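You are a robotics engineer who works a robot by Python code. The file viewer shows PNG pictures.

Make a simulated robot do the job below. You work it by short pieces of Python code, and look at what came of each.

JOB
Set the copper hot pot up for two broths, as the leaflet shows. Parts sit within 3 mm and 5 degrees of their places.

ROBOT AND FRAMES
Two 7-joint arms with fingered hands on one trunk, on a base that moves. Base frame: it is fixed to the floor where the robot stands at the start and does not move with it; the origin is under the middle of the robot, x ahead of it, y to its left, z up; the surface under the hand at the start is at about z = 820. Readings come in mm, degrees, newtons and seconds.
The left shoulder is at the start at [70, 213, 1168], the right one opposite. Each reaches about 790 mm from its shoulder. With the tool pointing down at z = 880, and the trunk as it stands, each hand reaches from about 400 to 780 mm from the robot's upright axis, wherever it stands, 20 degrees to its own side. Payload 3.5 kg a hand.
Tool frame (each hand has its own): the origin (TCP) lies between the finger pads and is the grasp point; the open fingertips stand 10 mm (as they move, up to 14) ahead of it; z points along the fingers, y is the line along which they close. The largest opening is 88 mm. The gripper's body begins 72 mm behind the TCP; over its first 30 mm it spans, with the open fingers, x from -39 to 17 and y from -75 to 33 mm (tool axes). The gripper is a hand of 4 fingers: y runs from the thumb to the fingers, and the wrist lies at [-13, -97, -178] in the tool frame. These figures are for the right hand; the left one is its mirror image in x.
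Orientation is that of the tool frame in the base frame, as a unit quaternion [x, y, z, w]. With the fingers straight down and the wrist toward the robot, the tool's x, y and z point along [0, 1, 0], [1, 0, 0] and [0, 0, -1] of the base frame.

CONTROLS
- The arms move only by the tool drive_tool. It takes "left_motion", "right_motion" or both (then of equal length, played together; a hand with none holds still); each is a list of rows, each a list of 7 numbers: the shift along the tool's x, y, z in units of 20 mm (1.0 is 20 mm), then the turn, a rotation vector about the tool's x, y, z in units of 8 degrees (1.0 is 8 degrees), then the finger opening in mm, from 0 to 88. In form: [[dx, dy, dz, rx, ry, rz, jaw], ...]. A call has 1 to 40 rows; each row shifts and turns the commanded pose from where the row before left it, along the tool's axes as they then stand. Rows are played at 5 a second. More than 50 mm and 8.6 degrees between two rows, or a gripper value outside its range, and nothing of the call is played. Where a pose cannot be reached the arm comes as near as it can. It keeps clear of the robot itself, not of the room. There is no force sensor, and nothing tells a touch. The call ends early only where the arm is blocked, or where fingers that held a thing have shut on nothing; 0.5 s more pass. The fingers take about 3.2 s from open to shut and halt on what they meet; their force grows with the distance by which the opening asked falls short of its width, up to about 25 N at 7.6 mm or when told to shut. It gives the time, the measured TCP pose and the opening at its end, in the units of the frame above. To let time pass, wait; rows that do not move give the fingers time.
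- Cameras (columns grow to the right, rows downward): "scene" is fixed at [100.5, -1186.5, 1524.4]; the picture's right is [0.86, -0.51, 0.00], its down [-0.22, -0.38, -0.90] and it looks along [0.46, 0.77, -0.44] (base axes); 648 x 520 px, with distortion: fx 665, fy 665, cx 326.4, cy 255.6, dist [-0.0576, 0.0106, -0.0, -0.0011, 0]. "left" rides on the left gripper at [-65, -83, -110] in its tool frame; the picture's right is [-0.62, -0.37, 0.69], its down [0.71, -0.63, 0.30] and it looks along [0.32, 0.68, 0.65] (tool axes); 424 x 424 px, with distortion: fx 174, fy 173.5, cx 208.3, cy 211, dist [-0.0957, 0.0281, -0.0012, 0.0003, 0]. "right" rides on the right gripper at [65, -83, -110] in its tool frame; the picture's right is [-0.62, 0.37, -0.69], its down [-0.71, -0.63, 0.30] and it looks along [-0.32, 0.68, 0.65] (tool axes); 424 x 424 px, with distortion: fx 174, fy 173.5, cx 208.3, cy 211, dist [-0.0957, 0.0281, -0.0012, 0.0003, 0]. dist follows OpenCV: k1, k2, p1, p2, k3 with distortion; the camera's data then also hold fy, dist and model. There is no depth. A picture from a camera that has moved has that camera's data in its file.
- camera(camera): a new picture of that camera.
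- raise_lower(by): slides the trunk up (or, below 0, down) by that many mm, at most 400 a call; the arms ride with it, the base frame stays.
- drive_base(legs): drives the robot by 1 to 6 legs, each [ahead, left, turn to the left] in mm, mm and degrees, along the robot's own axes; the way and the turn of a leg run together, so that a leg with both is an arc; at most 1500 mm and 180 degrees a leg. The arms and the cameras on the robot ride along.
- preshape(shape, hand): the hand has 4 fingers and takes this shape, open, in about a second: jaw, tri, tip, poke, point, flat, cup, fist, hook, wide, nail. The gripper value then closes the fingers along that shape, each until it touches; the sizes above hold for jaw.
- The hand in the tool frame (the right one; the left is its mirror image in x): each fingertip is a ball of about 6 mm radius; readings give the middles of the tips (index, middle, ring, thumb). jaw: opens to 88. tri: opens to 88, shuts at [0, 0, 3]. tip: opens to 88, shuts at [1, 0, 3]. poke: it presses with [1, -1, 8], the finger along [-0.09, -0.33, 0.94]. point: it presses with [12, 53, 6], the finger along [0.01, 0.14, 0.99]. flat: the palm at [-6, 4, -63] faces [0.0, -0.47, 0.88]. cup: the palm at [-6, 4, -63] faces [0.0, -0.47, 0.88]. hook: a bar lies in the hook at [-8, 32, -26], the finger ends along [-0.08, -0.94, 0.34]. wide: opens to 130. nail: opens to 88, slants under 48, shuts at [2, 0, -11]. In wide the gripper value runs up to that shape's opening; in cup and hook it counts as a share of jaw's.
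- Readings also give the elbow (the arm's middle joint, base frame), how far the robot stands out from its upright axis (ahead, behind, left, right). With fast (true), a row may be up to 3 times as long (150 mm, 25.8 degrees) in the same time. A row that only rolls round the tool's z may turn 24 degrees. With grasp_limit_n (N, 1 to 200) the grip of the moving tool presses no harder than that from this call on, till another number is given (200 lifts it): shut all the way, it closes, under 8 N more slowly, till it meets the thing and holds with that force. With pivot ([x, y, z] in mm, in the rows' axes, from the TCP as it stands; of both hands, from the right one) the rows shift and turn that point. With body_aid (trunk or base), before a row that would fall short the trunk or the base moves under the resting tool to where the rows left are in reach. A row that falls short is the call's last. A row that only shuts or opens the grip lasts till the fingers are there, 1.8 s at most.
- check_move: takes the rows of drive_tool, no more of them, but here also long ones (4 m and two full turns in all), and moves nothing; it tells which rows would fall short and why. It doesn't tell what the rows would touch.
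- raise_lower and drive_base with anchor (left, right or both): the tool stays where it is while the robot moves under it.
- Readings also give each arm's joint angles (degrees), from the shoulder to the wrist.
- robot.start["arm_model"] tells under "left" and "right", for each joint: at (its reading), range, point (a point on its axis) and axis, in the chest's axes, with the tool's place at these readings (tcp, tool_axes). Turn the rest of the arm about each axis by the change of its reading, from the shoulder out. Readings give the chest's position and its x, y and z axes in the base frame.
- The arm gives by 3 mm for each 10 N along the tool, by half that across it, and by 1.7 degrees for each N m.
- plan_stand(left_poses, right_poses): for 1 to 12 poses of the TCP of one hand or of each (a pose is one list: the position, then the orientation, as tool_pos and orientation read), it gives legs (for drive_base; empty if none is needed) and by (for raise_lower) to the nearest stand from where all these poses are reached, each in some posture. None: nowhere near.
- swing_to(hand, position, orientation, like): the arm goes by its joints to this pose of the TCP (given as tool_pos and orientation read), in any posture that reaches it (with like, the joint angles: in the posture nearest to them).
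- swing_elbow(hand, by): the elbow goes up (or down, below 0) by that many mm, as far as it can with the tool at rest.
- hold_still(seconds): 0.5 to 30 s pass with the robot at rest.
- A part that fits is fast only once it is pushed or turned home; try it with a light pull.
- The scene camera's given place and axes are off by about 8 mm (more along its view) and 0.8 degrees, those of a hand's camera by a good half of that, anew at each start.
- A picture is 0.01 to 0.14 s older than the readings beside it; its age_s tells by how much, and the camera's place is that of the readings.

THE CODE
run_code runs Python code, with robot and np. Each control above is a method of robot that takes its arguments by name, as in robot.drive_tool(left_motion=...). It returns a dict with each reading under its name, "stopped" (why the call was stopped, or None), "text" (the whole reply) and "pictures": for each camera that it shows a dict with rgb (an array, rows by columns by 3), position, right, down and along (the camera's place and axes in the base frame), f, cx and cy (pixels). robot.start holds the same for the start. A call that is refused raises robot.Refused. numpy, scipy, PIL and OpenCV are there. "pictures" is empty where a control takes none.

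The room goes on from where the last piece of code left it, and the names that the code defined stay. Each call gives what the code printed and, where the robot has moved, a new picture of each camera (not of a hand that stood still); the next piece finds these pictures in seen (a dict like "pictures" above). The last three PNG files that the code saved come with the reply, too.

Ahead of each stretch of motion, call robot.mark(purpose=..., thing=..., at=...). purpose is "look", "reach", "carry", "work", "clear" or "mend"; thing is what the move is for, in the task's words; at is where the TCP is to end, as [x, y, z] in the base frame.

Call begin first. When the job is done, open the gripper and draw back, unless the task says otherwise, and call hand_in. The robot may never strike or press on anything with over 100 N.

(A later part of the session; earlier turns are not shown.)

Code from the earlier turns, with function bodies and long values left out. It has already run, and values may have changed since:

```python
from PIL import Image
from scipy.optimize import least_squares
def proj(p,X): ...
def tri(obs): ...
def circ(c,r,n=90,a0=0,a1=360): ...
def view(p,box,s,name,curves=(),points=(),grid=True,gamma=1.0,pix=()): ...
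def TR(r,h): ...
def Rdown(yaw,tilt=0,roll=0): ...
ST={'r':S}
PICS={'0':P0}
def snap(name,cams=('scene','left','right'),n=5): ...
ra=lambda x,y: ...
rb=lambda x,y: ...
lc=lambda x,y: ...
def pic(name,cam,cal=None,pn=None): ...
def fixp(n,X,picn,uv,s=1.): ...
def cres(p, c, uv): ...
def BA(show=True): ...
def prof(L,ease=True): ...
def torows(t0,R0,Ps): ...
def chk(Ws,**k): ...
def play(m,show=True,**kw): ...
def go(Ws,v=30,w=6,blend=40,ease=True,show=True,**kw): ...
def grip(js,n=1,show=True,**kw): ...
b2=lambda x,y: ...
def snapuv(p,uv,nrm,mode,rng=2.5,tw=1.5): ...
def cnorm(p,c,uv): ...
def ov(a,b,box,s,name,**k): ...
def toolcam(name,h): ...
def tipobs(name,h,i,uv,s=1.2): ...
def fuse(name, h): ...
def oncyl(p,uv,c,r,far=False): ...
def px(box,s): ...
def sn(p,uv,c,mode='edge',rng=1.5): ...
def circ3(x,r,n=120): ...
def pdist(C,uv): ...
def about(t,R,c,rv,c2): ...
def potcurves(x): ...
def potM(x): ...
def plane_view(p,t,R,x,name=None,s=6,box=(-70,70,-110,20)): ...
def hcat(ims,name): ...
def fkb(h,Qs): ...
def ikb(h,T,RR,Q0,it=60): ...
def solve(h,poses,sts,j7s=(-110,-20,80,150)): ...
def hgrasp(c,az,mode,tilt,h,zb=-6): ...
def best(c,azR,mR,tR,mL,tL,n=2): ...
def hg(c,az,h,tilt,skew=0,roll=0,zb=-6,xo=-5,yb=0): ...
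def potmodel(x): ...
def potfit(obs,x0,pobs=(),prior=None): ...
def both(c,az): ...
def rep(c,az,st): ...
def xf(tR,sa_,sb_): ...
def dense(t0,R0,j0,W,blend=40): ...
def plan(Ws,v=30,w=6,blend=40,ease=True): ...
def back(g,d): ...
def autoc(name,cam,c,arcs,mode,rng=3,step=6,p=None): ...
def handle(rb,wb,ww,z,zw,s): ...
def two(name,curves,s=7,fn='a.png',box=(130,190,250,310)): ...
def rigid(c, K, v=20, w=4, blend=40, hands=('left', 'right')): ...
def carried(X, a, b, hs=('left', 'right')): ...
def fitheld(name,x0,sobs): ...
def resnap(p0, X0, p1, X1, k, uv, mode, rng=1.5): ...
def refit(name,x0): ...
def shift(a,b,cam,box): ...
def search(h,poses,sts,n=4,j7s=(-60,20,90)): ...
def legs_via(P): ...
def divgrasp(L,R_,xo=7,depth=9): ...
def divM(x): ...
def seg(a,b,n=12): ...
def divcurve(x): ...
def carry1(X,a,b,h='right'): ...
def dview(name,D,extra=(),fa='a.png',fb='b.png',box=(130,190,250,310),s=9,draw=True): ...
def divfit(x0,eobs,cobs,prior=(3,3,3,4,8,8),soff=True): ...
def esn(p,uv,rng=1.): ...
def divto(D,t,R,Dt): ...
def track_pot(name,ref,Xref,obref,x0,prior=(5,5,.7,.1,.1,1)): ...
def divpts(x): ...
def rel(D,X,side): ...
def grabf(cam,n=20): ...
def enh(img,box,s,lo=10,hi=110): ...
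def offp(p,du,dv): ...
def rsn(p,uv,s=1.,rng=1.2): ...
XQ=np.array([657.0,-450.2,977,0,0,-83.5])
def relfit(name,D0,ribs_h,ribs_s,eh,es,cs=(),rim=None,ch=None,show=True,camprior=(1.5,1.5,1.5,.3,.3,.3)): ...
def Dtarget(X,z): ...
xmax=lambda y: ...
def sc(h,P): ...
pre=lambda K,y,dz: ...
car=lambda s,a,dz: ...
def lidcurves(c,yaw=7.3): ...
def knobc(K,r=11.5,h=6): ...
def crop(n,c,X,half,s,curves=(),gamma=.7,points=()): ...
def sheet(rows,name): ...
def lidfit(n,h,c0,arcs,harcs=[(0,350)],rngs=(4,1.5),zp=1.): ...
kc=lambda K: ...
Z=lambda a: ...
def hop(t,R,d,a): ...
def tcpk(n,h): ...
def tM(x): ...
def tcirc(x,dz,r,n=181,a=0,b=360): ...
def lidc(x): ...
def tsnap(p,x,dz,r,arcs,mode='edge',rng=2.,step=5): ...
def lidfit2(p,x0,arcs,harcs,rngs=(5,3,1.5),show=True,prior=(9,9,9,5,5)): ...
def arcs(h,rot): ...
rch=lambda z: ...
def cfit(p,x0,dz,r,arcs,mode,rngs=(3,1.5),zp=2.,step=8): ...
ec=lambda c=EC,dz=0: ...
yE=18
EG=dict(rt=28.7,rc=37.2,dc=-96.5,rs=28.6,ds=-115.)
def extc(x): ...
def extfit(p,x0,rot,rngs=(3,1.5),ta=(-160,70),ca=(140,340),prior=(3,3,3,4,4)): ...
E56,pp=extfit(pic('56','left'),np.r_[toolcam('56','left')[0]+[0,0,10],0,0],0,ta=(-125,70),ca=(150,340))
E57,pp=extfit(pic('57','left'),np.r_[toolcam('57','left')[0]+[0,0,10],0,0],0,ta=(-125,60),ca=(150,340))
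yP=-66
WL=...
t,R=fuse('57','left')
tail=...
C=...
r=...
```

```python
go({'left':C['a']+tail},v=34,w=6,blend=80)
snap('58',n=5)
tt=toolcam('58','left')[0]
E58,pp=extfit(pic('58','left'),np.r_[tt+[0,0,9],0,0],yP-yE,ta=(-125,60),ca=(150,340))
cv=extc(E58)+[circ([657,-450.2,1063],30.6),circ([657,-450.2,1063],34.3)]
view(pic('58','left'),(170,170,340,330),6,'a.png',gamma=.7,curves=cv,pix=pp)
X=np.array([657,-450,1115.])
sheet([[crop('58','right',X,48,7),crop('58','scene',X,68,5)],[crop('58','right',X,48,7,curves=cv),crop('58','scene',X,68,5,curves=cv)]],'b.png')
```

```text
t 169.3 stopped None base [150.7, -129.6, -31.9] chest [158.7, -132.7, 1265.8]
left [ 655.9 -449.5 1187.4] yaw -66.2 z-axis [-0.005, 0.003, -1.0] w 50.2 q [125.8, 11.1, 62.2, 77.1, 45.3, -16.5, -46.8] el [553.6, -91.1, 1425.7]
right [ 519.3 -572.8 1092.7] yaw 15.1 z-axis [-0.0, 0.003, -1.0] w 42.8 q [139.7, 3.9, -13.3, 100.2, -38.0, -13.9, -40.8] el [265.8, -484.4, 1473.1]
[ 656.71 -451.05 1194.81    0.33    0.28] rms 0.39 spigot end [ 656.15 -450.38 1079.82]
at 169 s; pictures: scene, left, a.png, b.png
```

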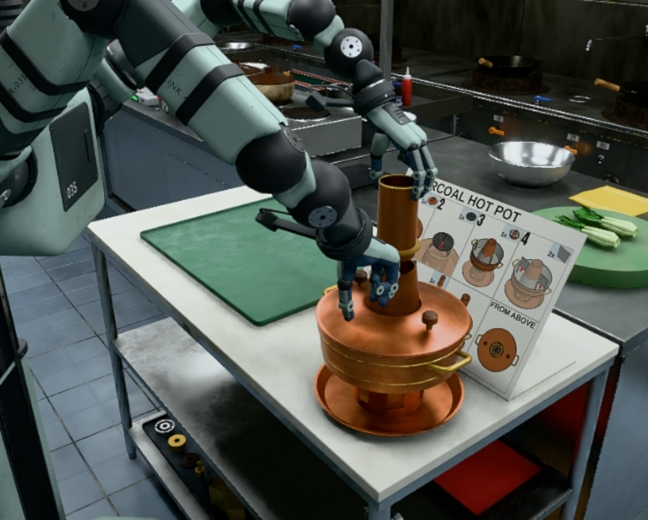

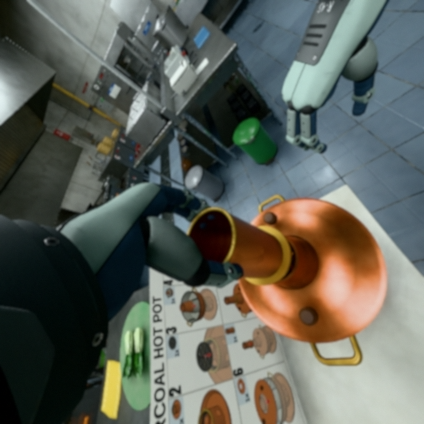

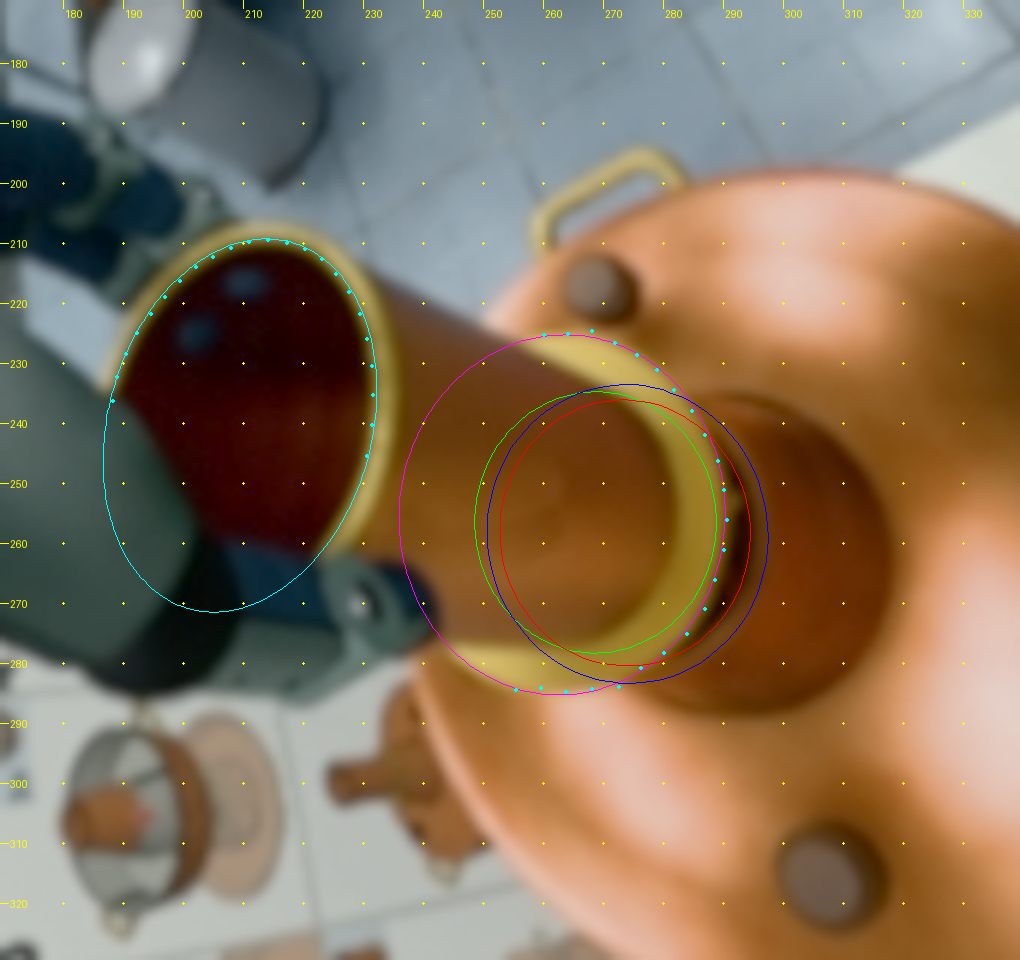

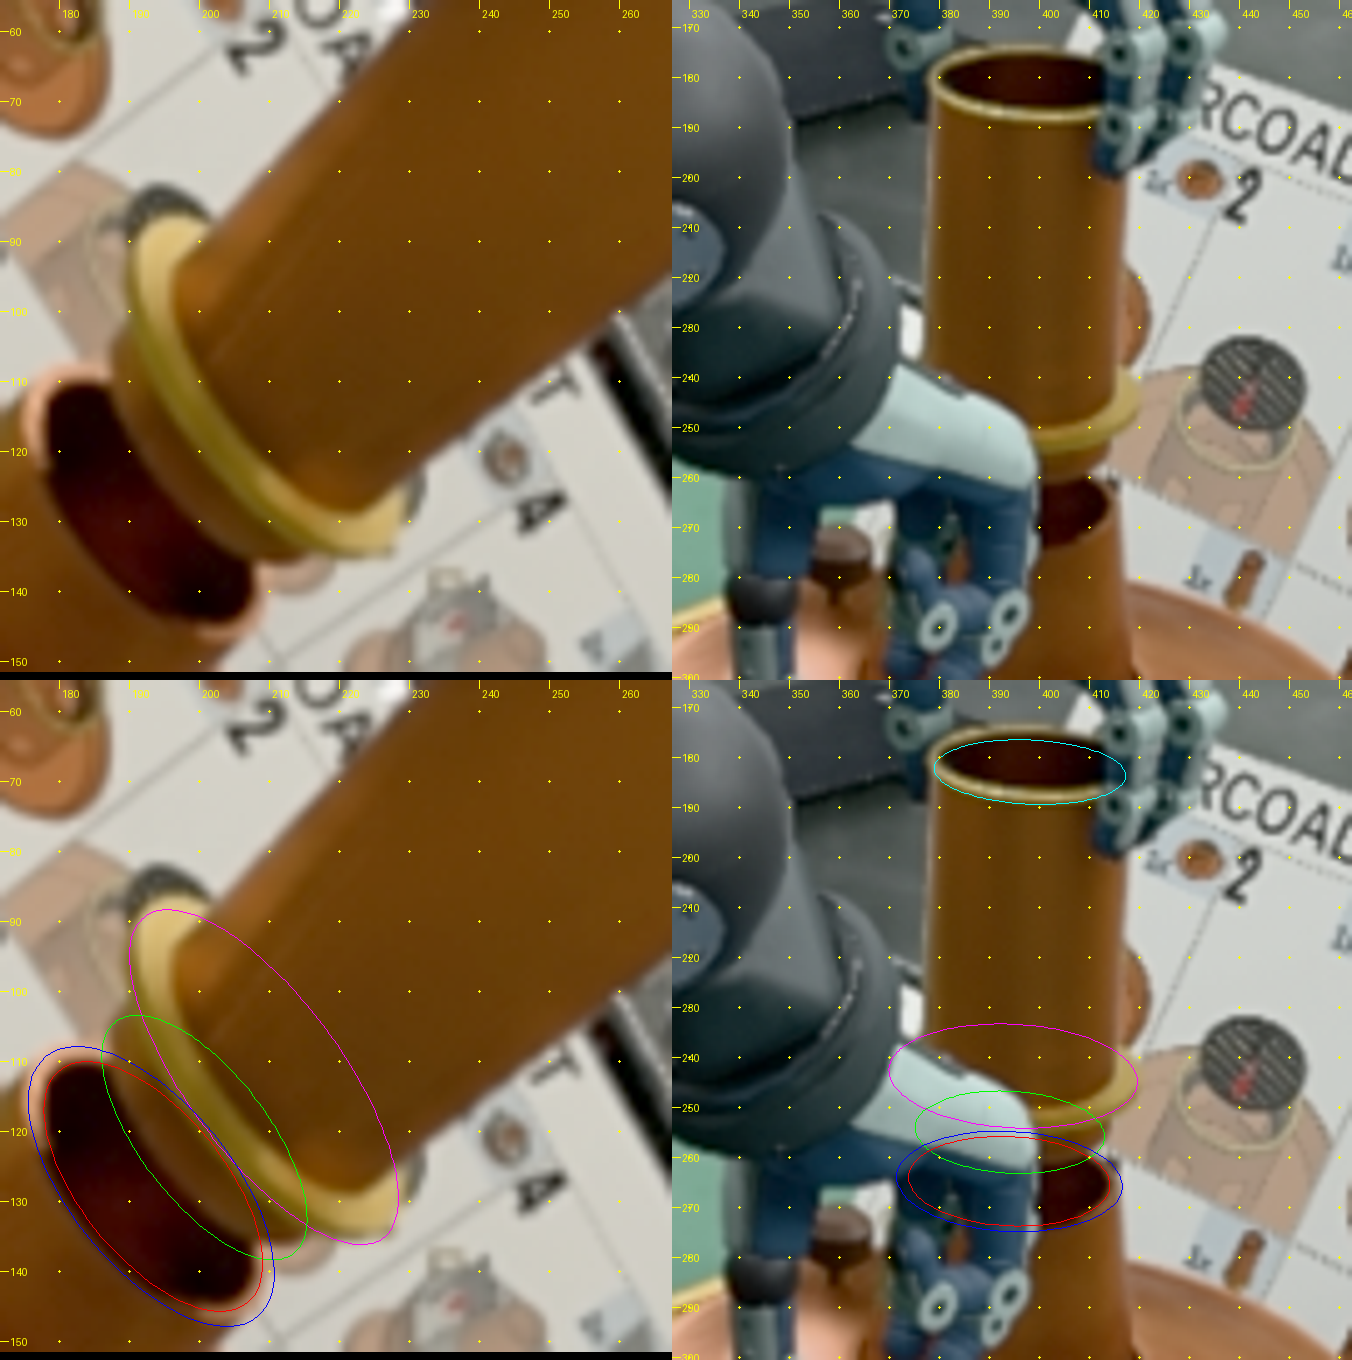

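```python
def sil(p,x,z0,z1,r0,r1,side,n=10):
    M=tM(x); A=np.array(x[:3])+M@[0,0,z0]; B=np.array(x[:3])+M@[0,0,z1]; out=[]
    cam=M.T@(p['position']-np.array(x[:3])); D=np.linalg.norm(cam[:2]); rc=r0+(r1-r0)*(cam[2]-z0)/(z1-z0); th=np.arctan2(cam[1],cam[0])+side*np.arccos(rc/D)
    e=M@[np.cos(th),np.sin(th),0]; s=np.linspace(0,1,n)[:,None]; return (A+r0*e)*(1-s)+(B+r1*e)*s
def silfit(p,x0,segs,rfun,rngs=(2.5,1.5)):
    # lateral offset, lateral lean and radius change from the two outlines
    v=np.array(x0[:2])-p['position'][:2]; v/=np.linalg.norm(v); nl=np.array([-v[1],v[0]])
    mk=lambda w:np.r_[x0[:2]+w[0]*nl,x0[2],x0[3:5]-w[1]*v]; w=np.zeros(3)
    for rg in rngs:
        O=[esn(p,proj(p,sil(p,mk(w),a,b,rfun(a)+w[2],rfun(b)+w[2],s)),rg) for s,a,b in segs]
        f=lambda w:np.concatenate([pdist(proj(p,sil(p,mk(w),a,b,rfun(a)+w[2],rfun(b)+w[2],s)),o) for (s,a,b),o in zip(segs,O)]+[[w[1]/lp]])
        o=least_squares(f,w,loss='soft_l1',f_scale=.3); w=o.x
    return mk(w),w,nl,np.concatenate(O),round(float(np.sqrt(np.mean(o.fun**2))),2)
CH=np.array([657,-450.2,1063,0,0.]); ims=[]
for cam,nch,segs,cs in (('right','58',[(1,-12,-85),(-1,-12,-85)],[(1,-4,-35),(-1,-4,-25)]),('scene','41',[(1,-25,-80),(-1,-10,-85)],[(1,-6,-25),(-1,-6,-25)])):
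    p=pic('58',cam); lp=3; e,w,nl,O,rm=silfit(p,E58,segs,lambda z:28.5); lp=.01; ch,w2,_,O2,rm2=silfit(pic(nch,cam),CH,cs,lambda z:34.3-.12*z)
    end=e[:3]+tM(e)@[0,0,-113]; print(cam,'normal',nl,'tube',w,rm,'chim',w2,rm2,'spigot offset',((end-ch[:3])[:2]@nl).round(2),'top offset',((e[:3]-ch[:3])[:2]@nl).round(2))
    u_,v_=proj(p,X)[0]; ims.append(view(p,(u_-60,v_-70,u_+60,v_+70),6,None,pix=np.r_[O,O2],gamma=.8))
sheet([ims],'a.png')
pl=pic('58','left'); xl,pp=lidfit2(pl,[656.5,-450.5,979,0,0],[(50,80),(115,255)],[(90,210)],rngs=(3,1.5),prior=(9,9,2,.5,.5))
cl=cfit(pl,[656.5,-450.5,1062],0,30.4,[(110,190)],'edge',(2.5,1.5),.1); print(cl[:2])
view(pl,(220,180,400,370),5,'b.png',gamma=.7,curves=lidc(xl),pix=np.r_[pp,cl[2]])
```

```text
right normal [-0.33  0.94] tube [1.19 0.24 0.37] 0.38 chim [ 1.19  0.   -0.91] 0.28 spigot offset -0.38 top offset -0.71
scene normal [-0.79  0.61] tube [-2.28 -0.96 -0.29] 0.49 chim [ 0.28 -0.   -0.4 ] 0.2 spigot offset -0.11 top offset -2.84
left [ 657.01 -451.36  972.57    0.1    -0.18] rms 0.57
(array([ 660.83, -452.11, 1062.  ]), 0.24)
at 169 s; pictures: a.png, b.png
```

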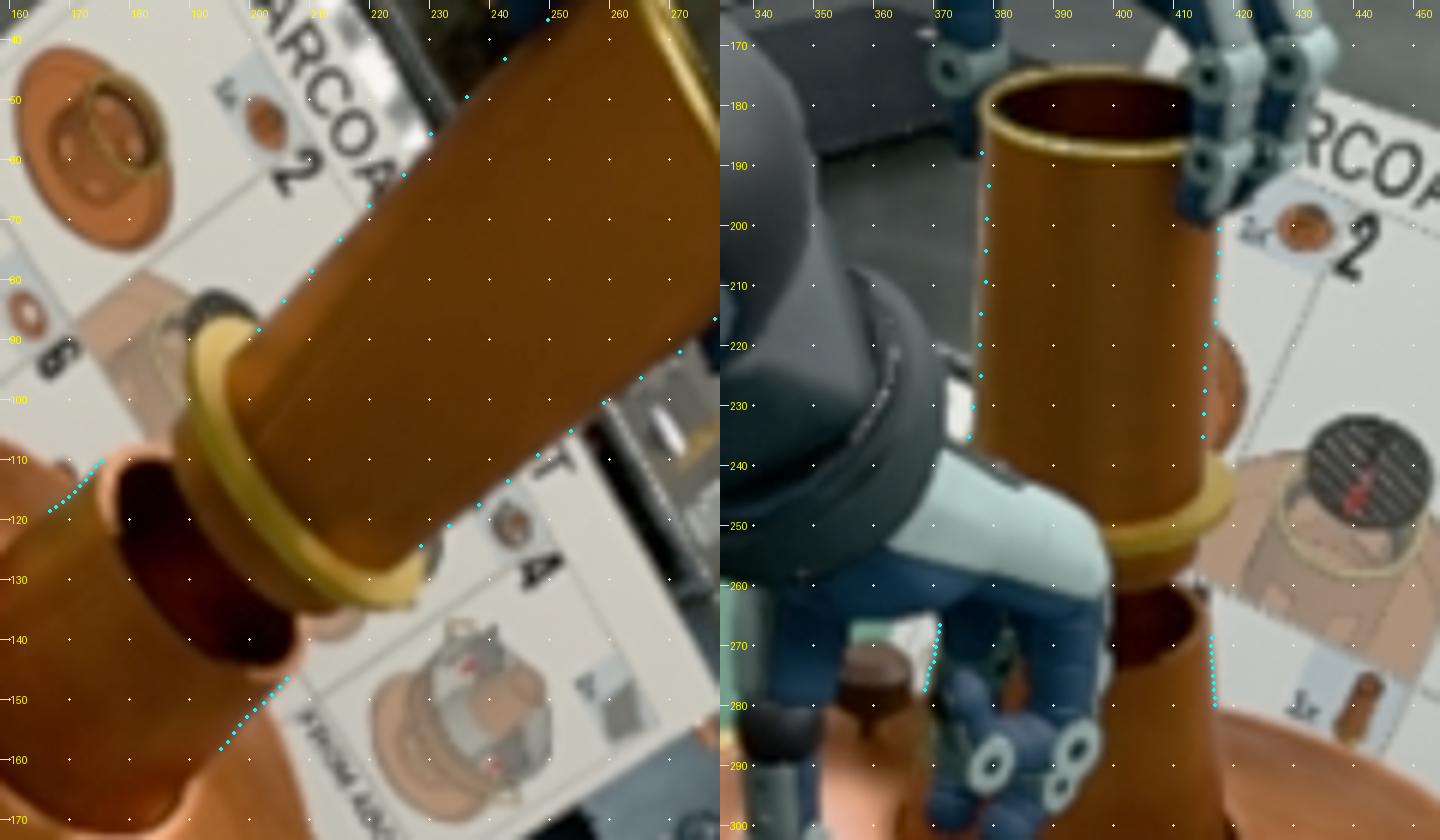

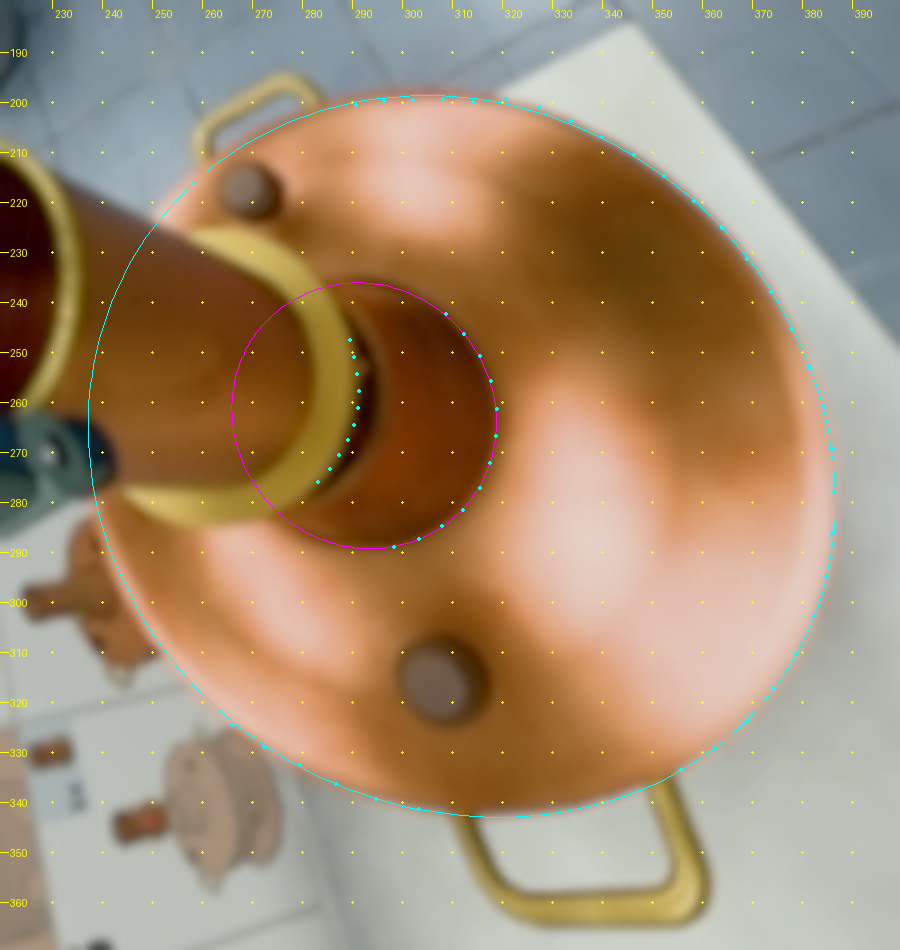

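```python
t,R=fuse('58','left')
go({'left':[(t+[-.1,.3,-27],R,45)]},v=7,w=2)
snap('59',n=4)
tt=toolcam('59','left')[0]; print(fuse('59','left')[0]-t,shift('58','59','left',(185,203,240,262)))
X=np.array([657,-450,1100.])
sheet([[crop('59','right',X,48,7),crop('59','scene',X,68,5)],[view(pic('59','left'),(170,190,330,310),5,None,gamma=.7)]],'b.png')
```

```text
t 170.9 stopped None base [150.7, -129.6, -31.9] chest [158.6, -133.0, 1265.8]
left [ 657.  -448.8 1158.9] yaw -66.1 z-axis [-0.005, 0.003, -1.0] w 50.2 q [123.4, 11.9, 61.2, 79.6, 43.3, -13.0, -46.2] el [557.8, -88.7, 1415.4]
right [ 519.2 -573.  1092.7] yaw 15.1 z-axis [-0.0, 0.003, -1.0] w 42.8 q [139.7, 3.9, -13.3, 100.2, -38.0, -13.9, -40.8] el [265.8, -484.4, 1473.1]
[  0.86   1.21 -27.38] (array([-0.02,  0.05]), 0.995)
at 171 s; pictures: scene, left, b.png
```

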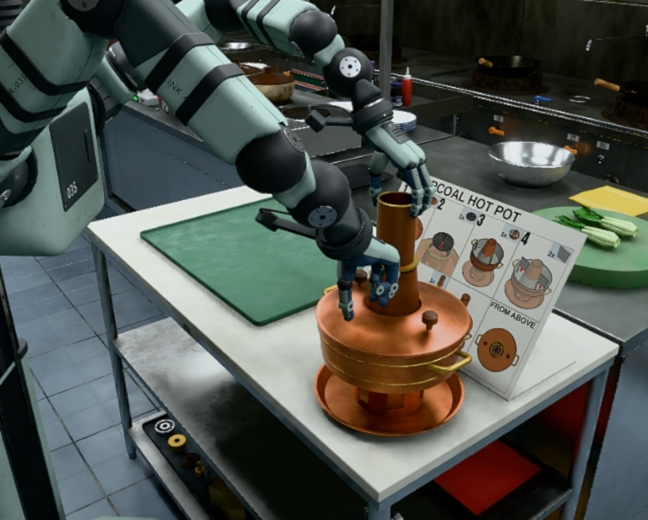

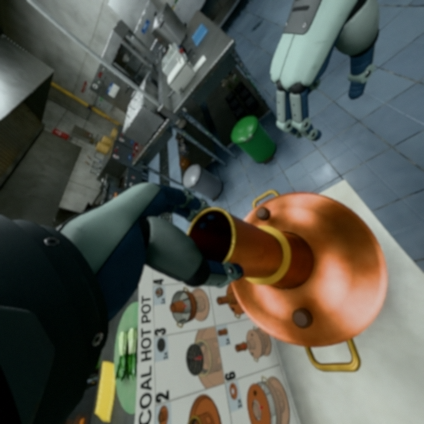

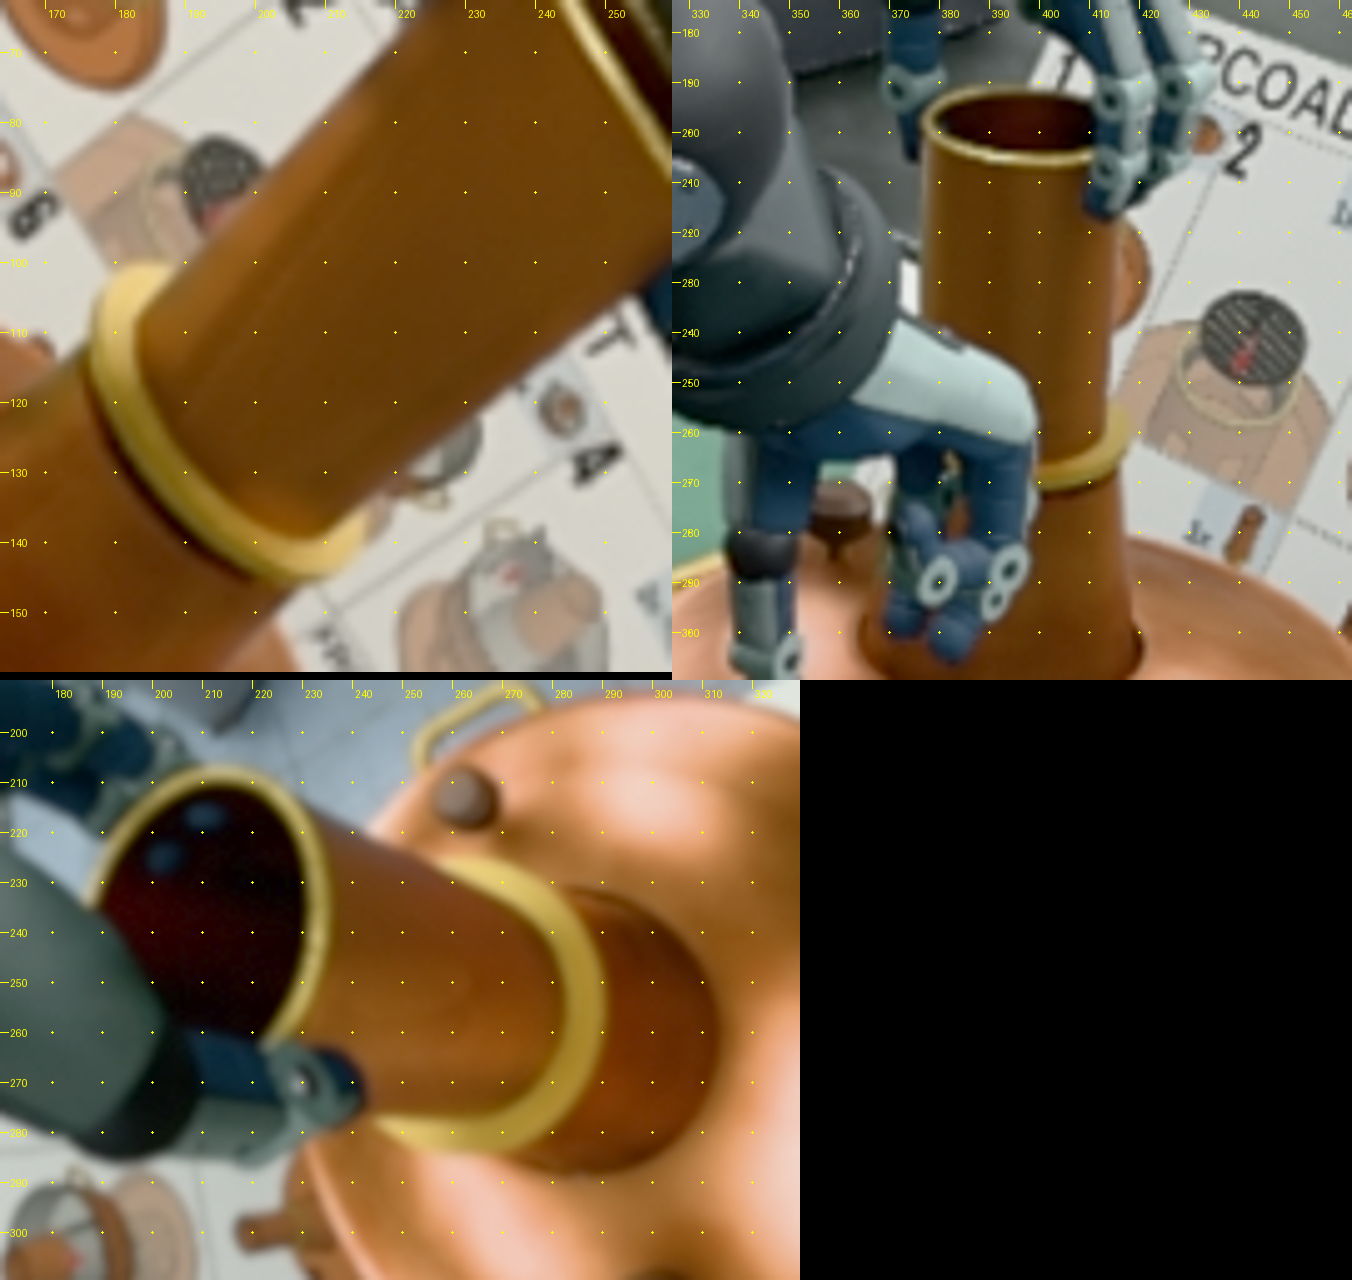

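```python
t,R=fuse('59','left')
go({'left':[(t+[-.2,0,-7.5],R,45)]},v=4,w=2)
snap('60',n=4)
print(fuse('60','left')[0]-t,'in hand',shift('59','60','left',(185,203,240,262)),'scene top',shift('59','60','scene',(380,196,405,212)),'right collar',shift('59','60','right',(178,104,190,125)))
sheet([[crop('60','right',X,48,7),crop('60','scene',X,68,5)],[view(pic('60','left'),(170,190,330,310),5,None,gamma=.7)]],'b.png')
```

```text
t 172.1 stopped None base [150.7, -129.6, -31.9] chest [158.4, -132.8, 1265.8]
left [ 655.4 -450.2 1152.7] yaw -66.1 z-axis [-0.002, 0.002, -1.0] w 50.2 q [122.8, 12.0, 60.9, 80.1, 42.7, -12.1, -46.0] el [564.0, -90.1, 1410.8]
right [ 519.1 -572.9 1092.8] yaw 15.1 z-axis [-0.0, 0.003, -1.0] w 42.8 q [139.7, 3.9, -13.3, 100.2, -38.0, -13.9, -40.8] el [265.8, -484.4, 1473.1]
Traceback (most recent call last):
  File "code120", line 4, in <module>
    print(fuse('60','left')[0]-t,'in hand',shift('59','60','left',(185,203,240,262)),'scene top',shift('59','60','scene',(380,196,405,212)),'right collar',shift('59','60','right',(178,104,190,125)))
                                                                                                 ~~~~~^^^^^^^^^^^^^^^^^^^^^^^^^^^^^^^^^^^^^
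  File "code44", line 9, in shift
    Wm=np.float32([[1,0,x0],[0,1,y0]]); cc,Wm=cv2.findTransformECC(g(a)[y0:y1,x0:x1],g(b),Wm,cv2.MOTION_TRANSLATION,(3,100,1e-6),None,3); return (Wm[:,2]-[x0,y0]).round(2),round(cc,3)
                                              ~~~~~~~~~~~~~~~~~~~~^^^^^^^^^^^^^^^^^^^^^^^^^^^^^^^^^^^^^^^^^^^^^^^^^^^^^^^^^^^^^^^^^^^^^^
cv2.error: OpenCV(4.12.0) /io/opencv/modules/video/src/ecc.cpp:589: error: (-7:Iterations do not converge) The algorithm stopped before its convergence. The correlation is going to be minimized. Images may be uncorrelated or non-overlapped in function 'findTransformECC'
at 172 s; pictures: scene, left
```

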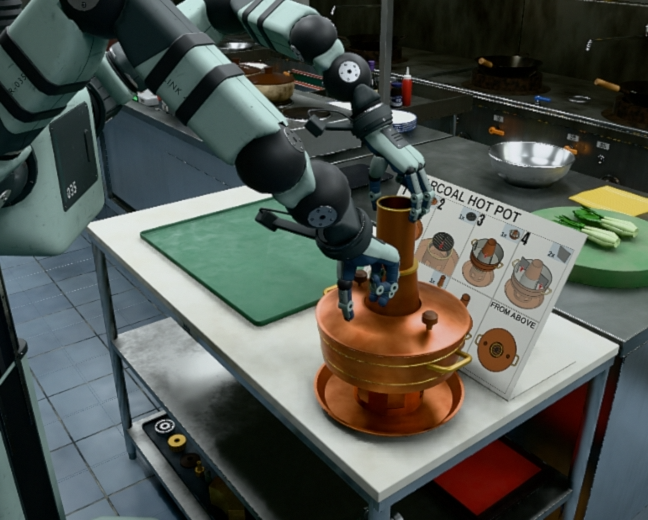

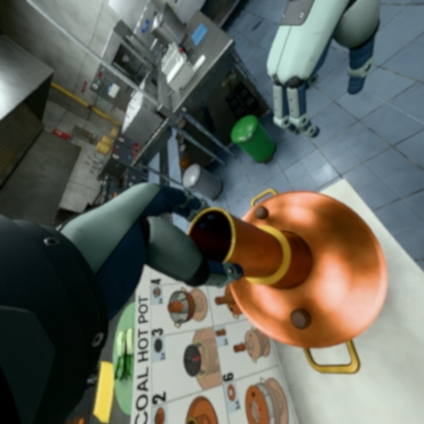

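```python
print(fuse('60','left')[0]-t,'in hand',shift('59','60','left',(185,203,240,262)))
for n in ('58','59','60'):
    z={'58':1198,'59':1171,'60':1165}[n]; p=pic(n,'scene'); x=np.array([657.5,-450.5,z,0,0.])
    for rg in (2,1):
        a=tsnap(p,x,0,28.6,[(150,265)],1.,rg,8); o=least_squares(lambda v:pdist(proj(p,tcirc(np.r_[657.2+.79*v[1],-450.4-.61*v[1],v[0],0,0],0,28.6)),a),[x[2],0]); x[2]=o.x[0]
    print(n,o.x)
X=np.array([657,-450,1075.])
sheet([[crop(n,'right',X,34,9) for n in ('59','60')],[crop(n,'scene',X,34,9) for n in ('59','60')]],'b.png')
```

```text
[-1.39 -1.05 -6.44] in hand (array([ 0.01, -0.08]), 0.999)
58 [1197.23    1.14]
59 [1170.58    0.48]
60 [1163.87   -0.37]
at 172 s; pictures: b.png
```

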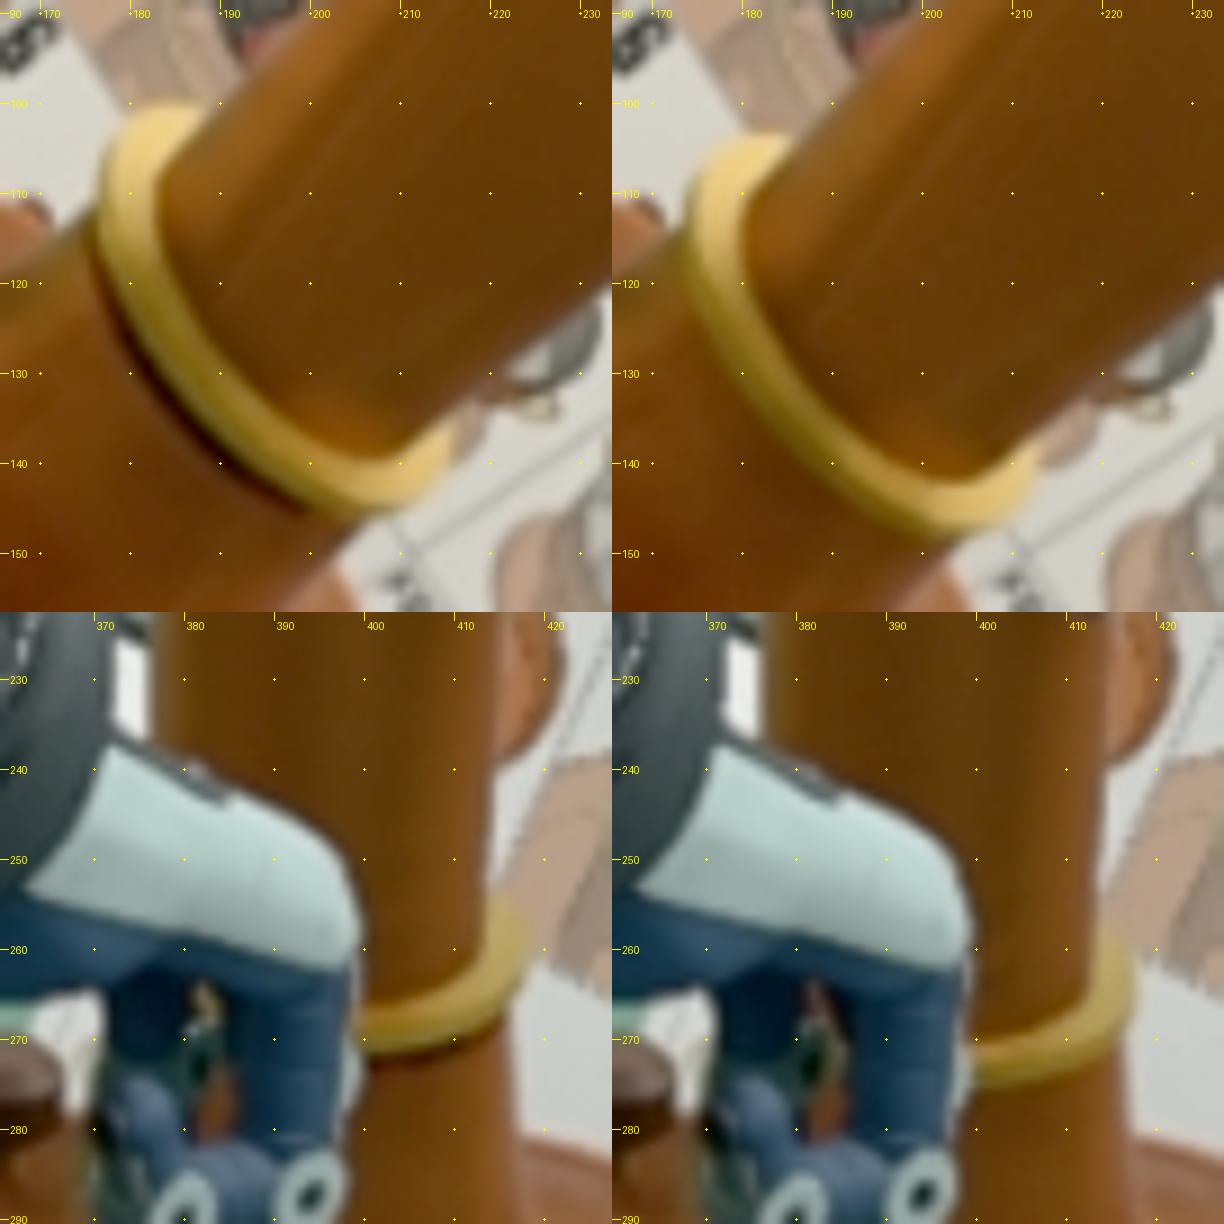

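```python
robot.mark(purpose='clear',thing='chimney extension',at=[650,-190,1200])
grip({'left':74},1,show=False); print(ST['r']['left_gripper_width'],ST['r']['left_fingertips'])
assert ST['r']['left_gripper_width']>66
t,R=TR(ST['r'],'left')
W={'left':[(t+[0,0,50],R,76),(np.array([650,-190,1205.]),Rdown(-35),76)],'right':[(np.array([425,-570,1120.]),Rdown(-5),60)]}
m=plan(W,v=28,w=6,blend=15); r=robot.check_move(**m); print(r['text'][:40]); assert r['text'].startswith('every row')
play(m)
snap('61',n=5)
X=np.array([657,-450,1010.])
view(pic('61','scene'),(295,180,495,445),4.2,'a.png',gamma=.85)
sheet([[crop('61','right',X,85,4.5),crop('61','left',X,95,4)]],'b.png')
```

```text
75.4 [[-8.5, 44.1, 2.7], [7.7, 42.2, 4.1], [21.5, -6.0, -46.9], [0.5, -44.0, 3.0]]
every row is in reach
left fingertips at
t 176.7 stopped None base [150.7, -129.6, -31.9] chest [157.2, -132.4, 1266.2]
left [ 651.  -188.2 1204. ] yaw -35.0 z-axis [-0.003, -0.004, -1.0] w 76.0 q [148.1, 50.8, 60.9, 127.0, 70.3, -3.5, -18.7] el [542.1, 130.7, 1435.9]
right [ 425.1 -569.  1121.3] yaw -4.9 z-axis [0.004, 0.004, -1.0] w 59.1 q [156.8, 2.2, -21.6, 125.6, -32.5, -2.8, -36.1] el [208.8, -442.3, 1526.4]
at 177 s; pictures: scene, right, left, a.png, b.png
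```

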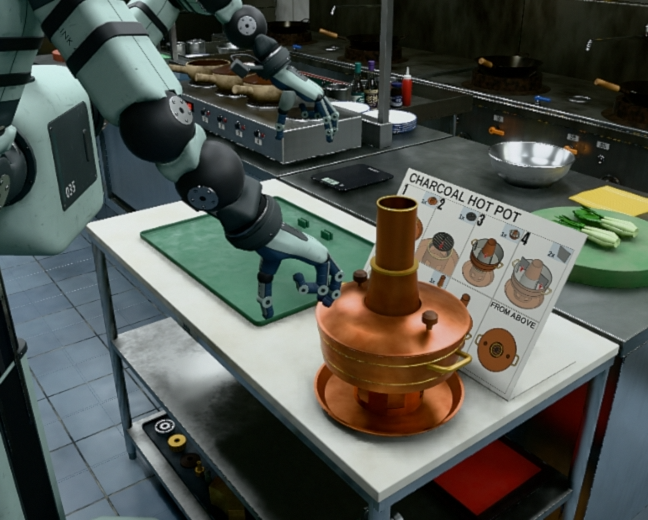

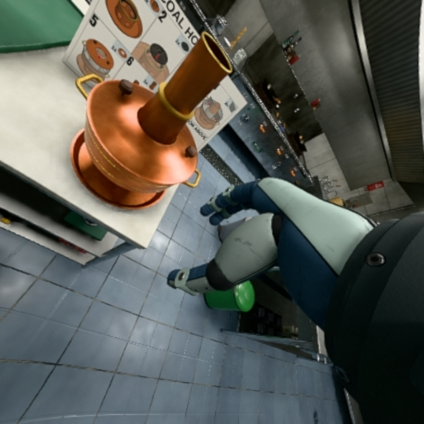

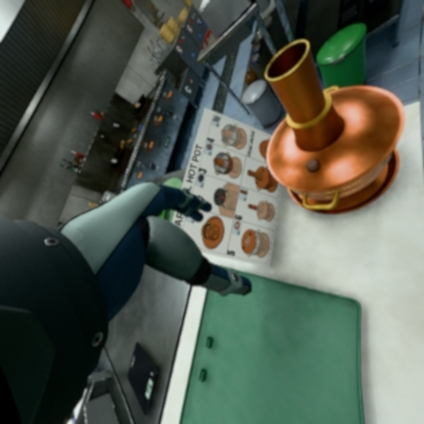

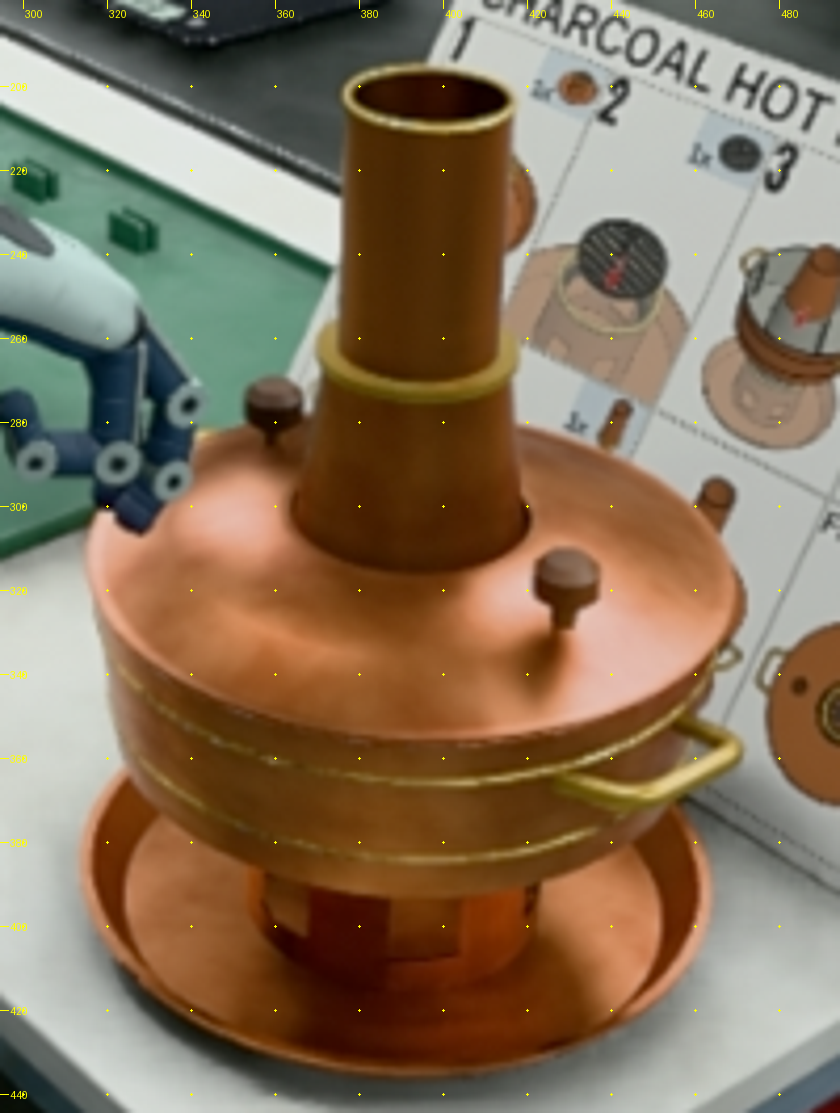

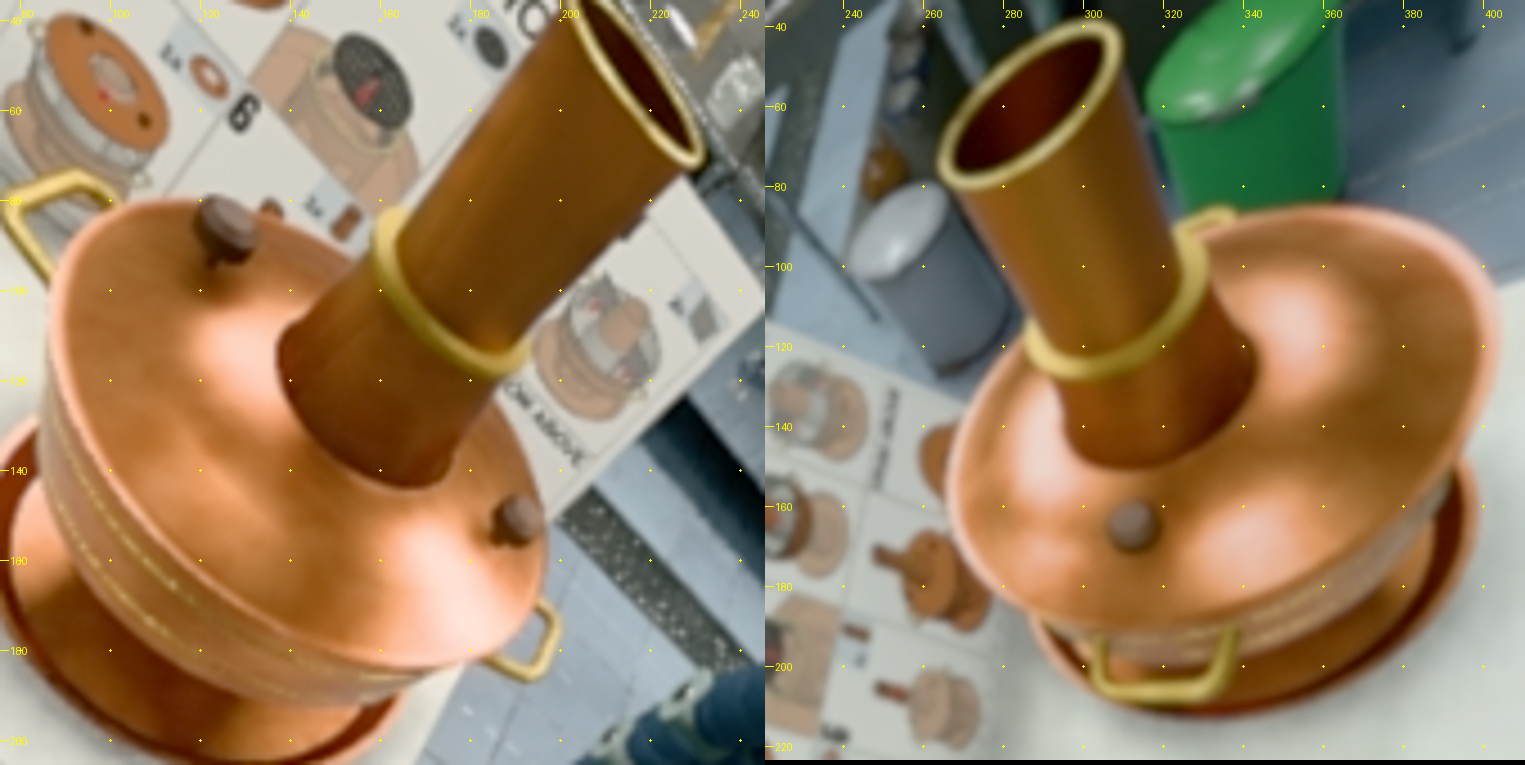

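```python
ps,pr,pl=[pic('61',c_) for c_ in ('scene','right','left')]
print('pot',shift('22','61','scene',(450,350,475,378)),'tray',shift('22','61','scene',(440,385,470,425)),'lid knob',shift('53','61','scene',(420,306,440,331)),'ext',shift('60','61','scene',(378,198,405,216)))
# extension top and collar, knobs, by three cameras
x=np.array([657,-450.2,1164,0,0.])
for rg in (2.5,1.2):
    O=[(p,tsnap(p,x,0,28.6,A,1.,rg,10)) for p,A in ((ps,[(150,320)]),(pr,[(130,290)]),(pl,[(0,350)]))]
    o=least_squares(lambda v:np.concatenate([pdist(proj(p,tcirc(np.r_[v,0,0],0,28.6)),a) for p,a in O]),x[:3],loss='soft_l1',f_scale=.4); x[:3]=o.x
print('extension top',x[:3])
kL=tri([(ps,(359.5,275.3)),(pr,(125.5,86)),(pl,(312.6,165))]); kR=tri([(ps,(429.3,317)),(pr,(190.7,151)),(pic('58','left'),(269.6,217.5))]); d=kR[0]-kL[0]
print(kL,kR,'centre',(kL[0]+kR[0])/2,'axis',np.degrees(np.arctan2(d[1],d[0])),'handles',XQ[5])
xe=np.array([657,-450.2,1164,0,0.]); m=potmodel(XQ)
view(ps,(295,180,495,445),4.2,'a.png',gamma=.85,curves=[tcirc(xe,0,28.6),tcirc(xe,-96.3,37.2),tcirc(xe,-101.3,37.2)]+lidc([657,-450.2,980,0,0])+[m['hf']],points=[np.r_[657,-450.2,1013]+s*81*potM(XQ)[:,0] for s in (1,-1)])
a=PICS['0']['scene']['rgb']; b=PICS['61']['scene']['rgb']; Image.fromarray(np.hstack([a,b]).astype(np.uint8)).save('b.png')
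```

```text
pot (array([ 0.16, -0.05]), 0.997) tray (array([-0.03, -0.03]), 1.0) lid knob (array([0.02, 0.  ]), 0.997) ext (array([0.59, 0.08]), 0.963)
extension top [ 656.87 -448.6  1163.11]
(array([ 649.1, -368.5, 1010.6]), array([-0.2, -0.2,  0.4,  0.2,  0.1,  0.4])) (array([ 663.7, -532.4, 1010.5]), array([-0.2, -0.2,  0.4,  0.7, -0.1,  0.5])) centre [ 656.4  -450.45 1010.55] axis -84.90960182933152 handles -83.5
at 177 s; pictures: a.png, b.png
```

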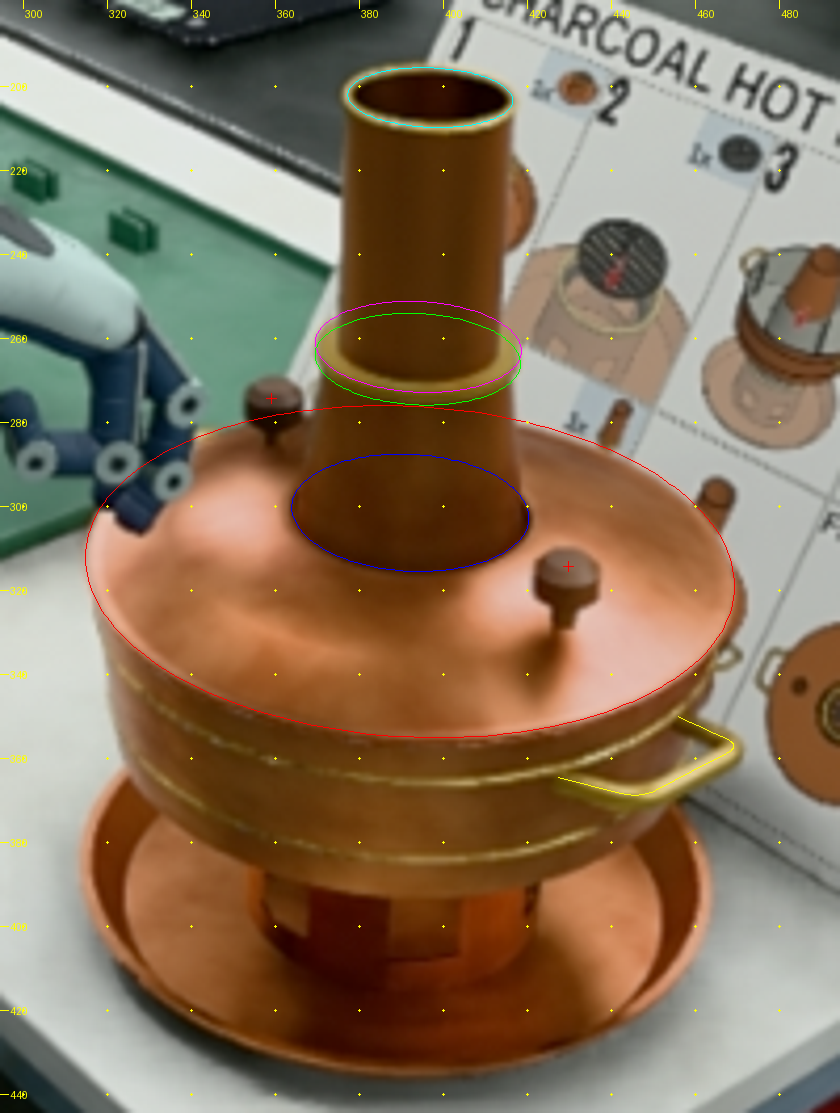

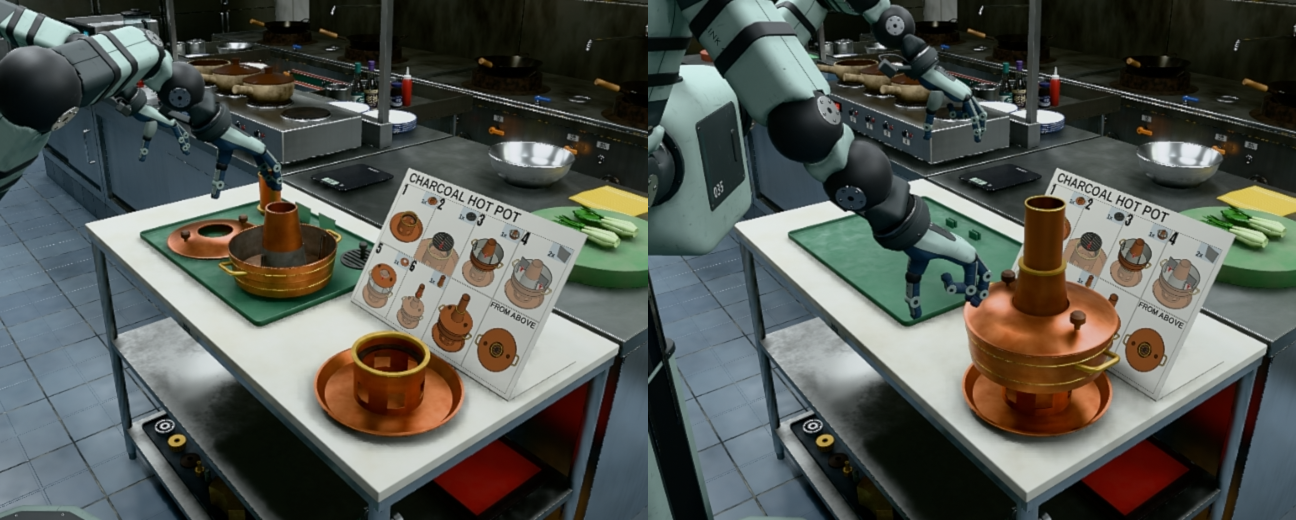

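Request:
hand_in()

```text
Handed in.
```

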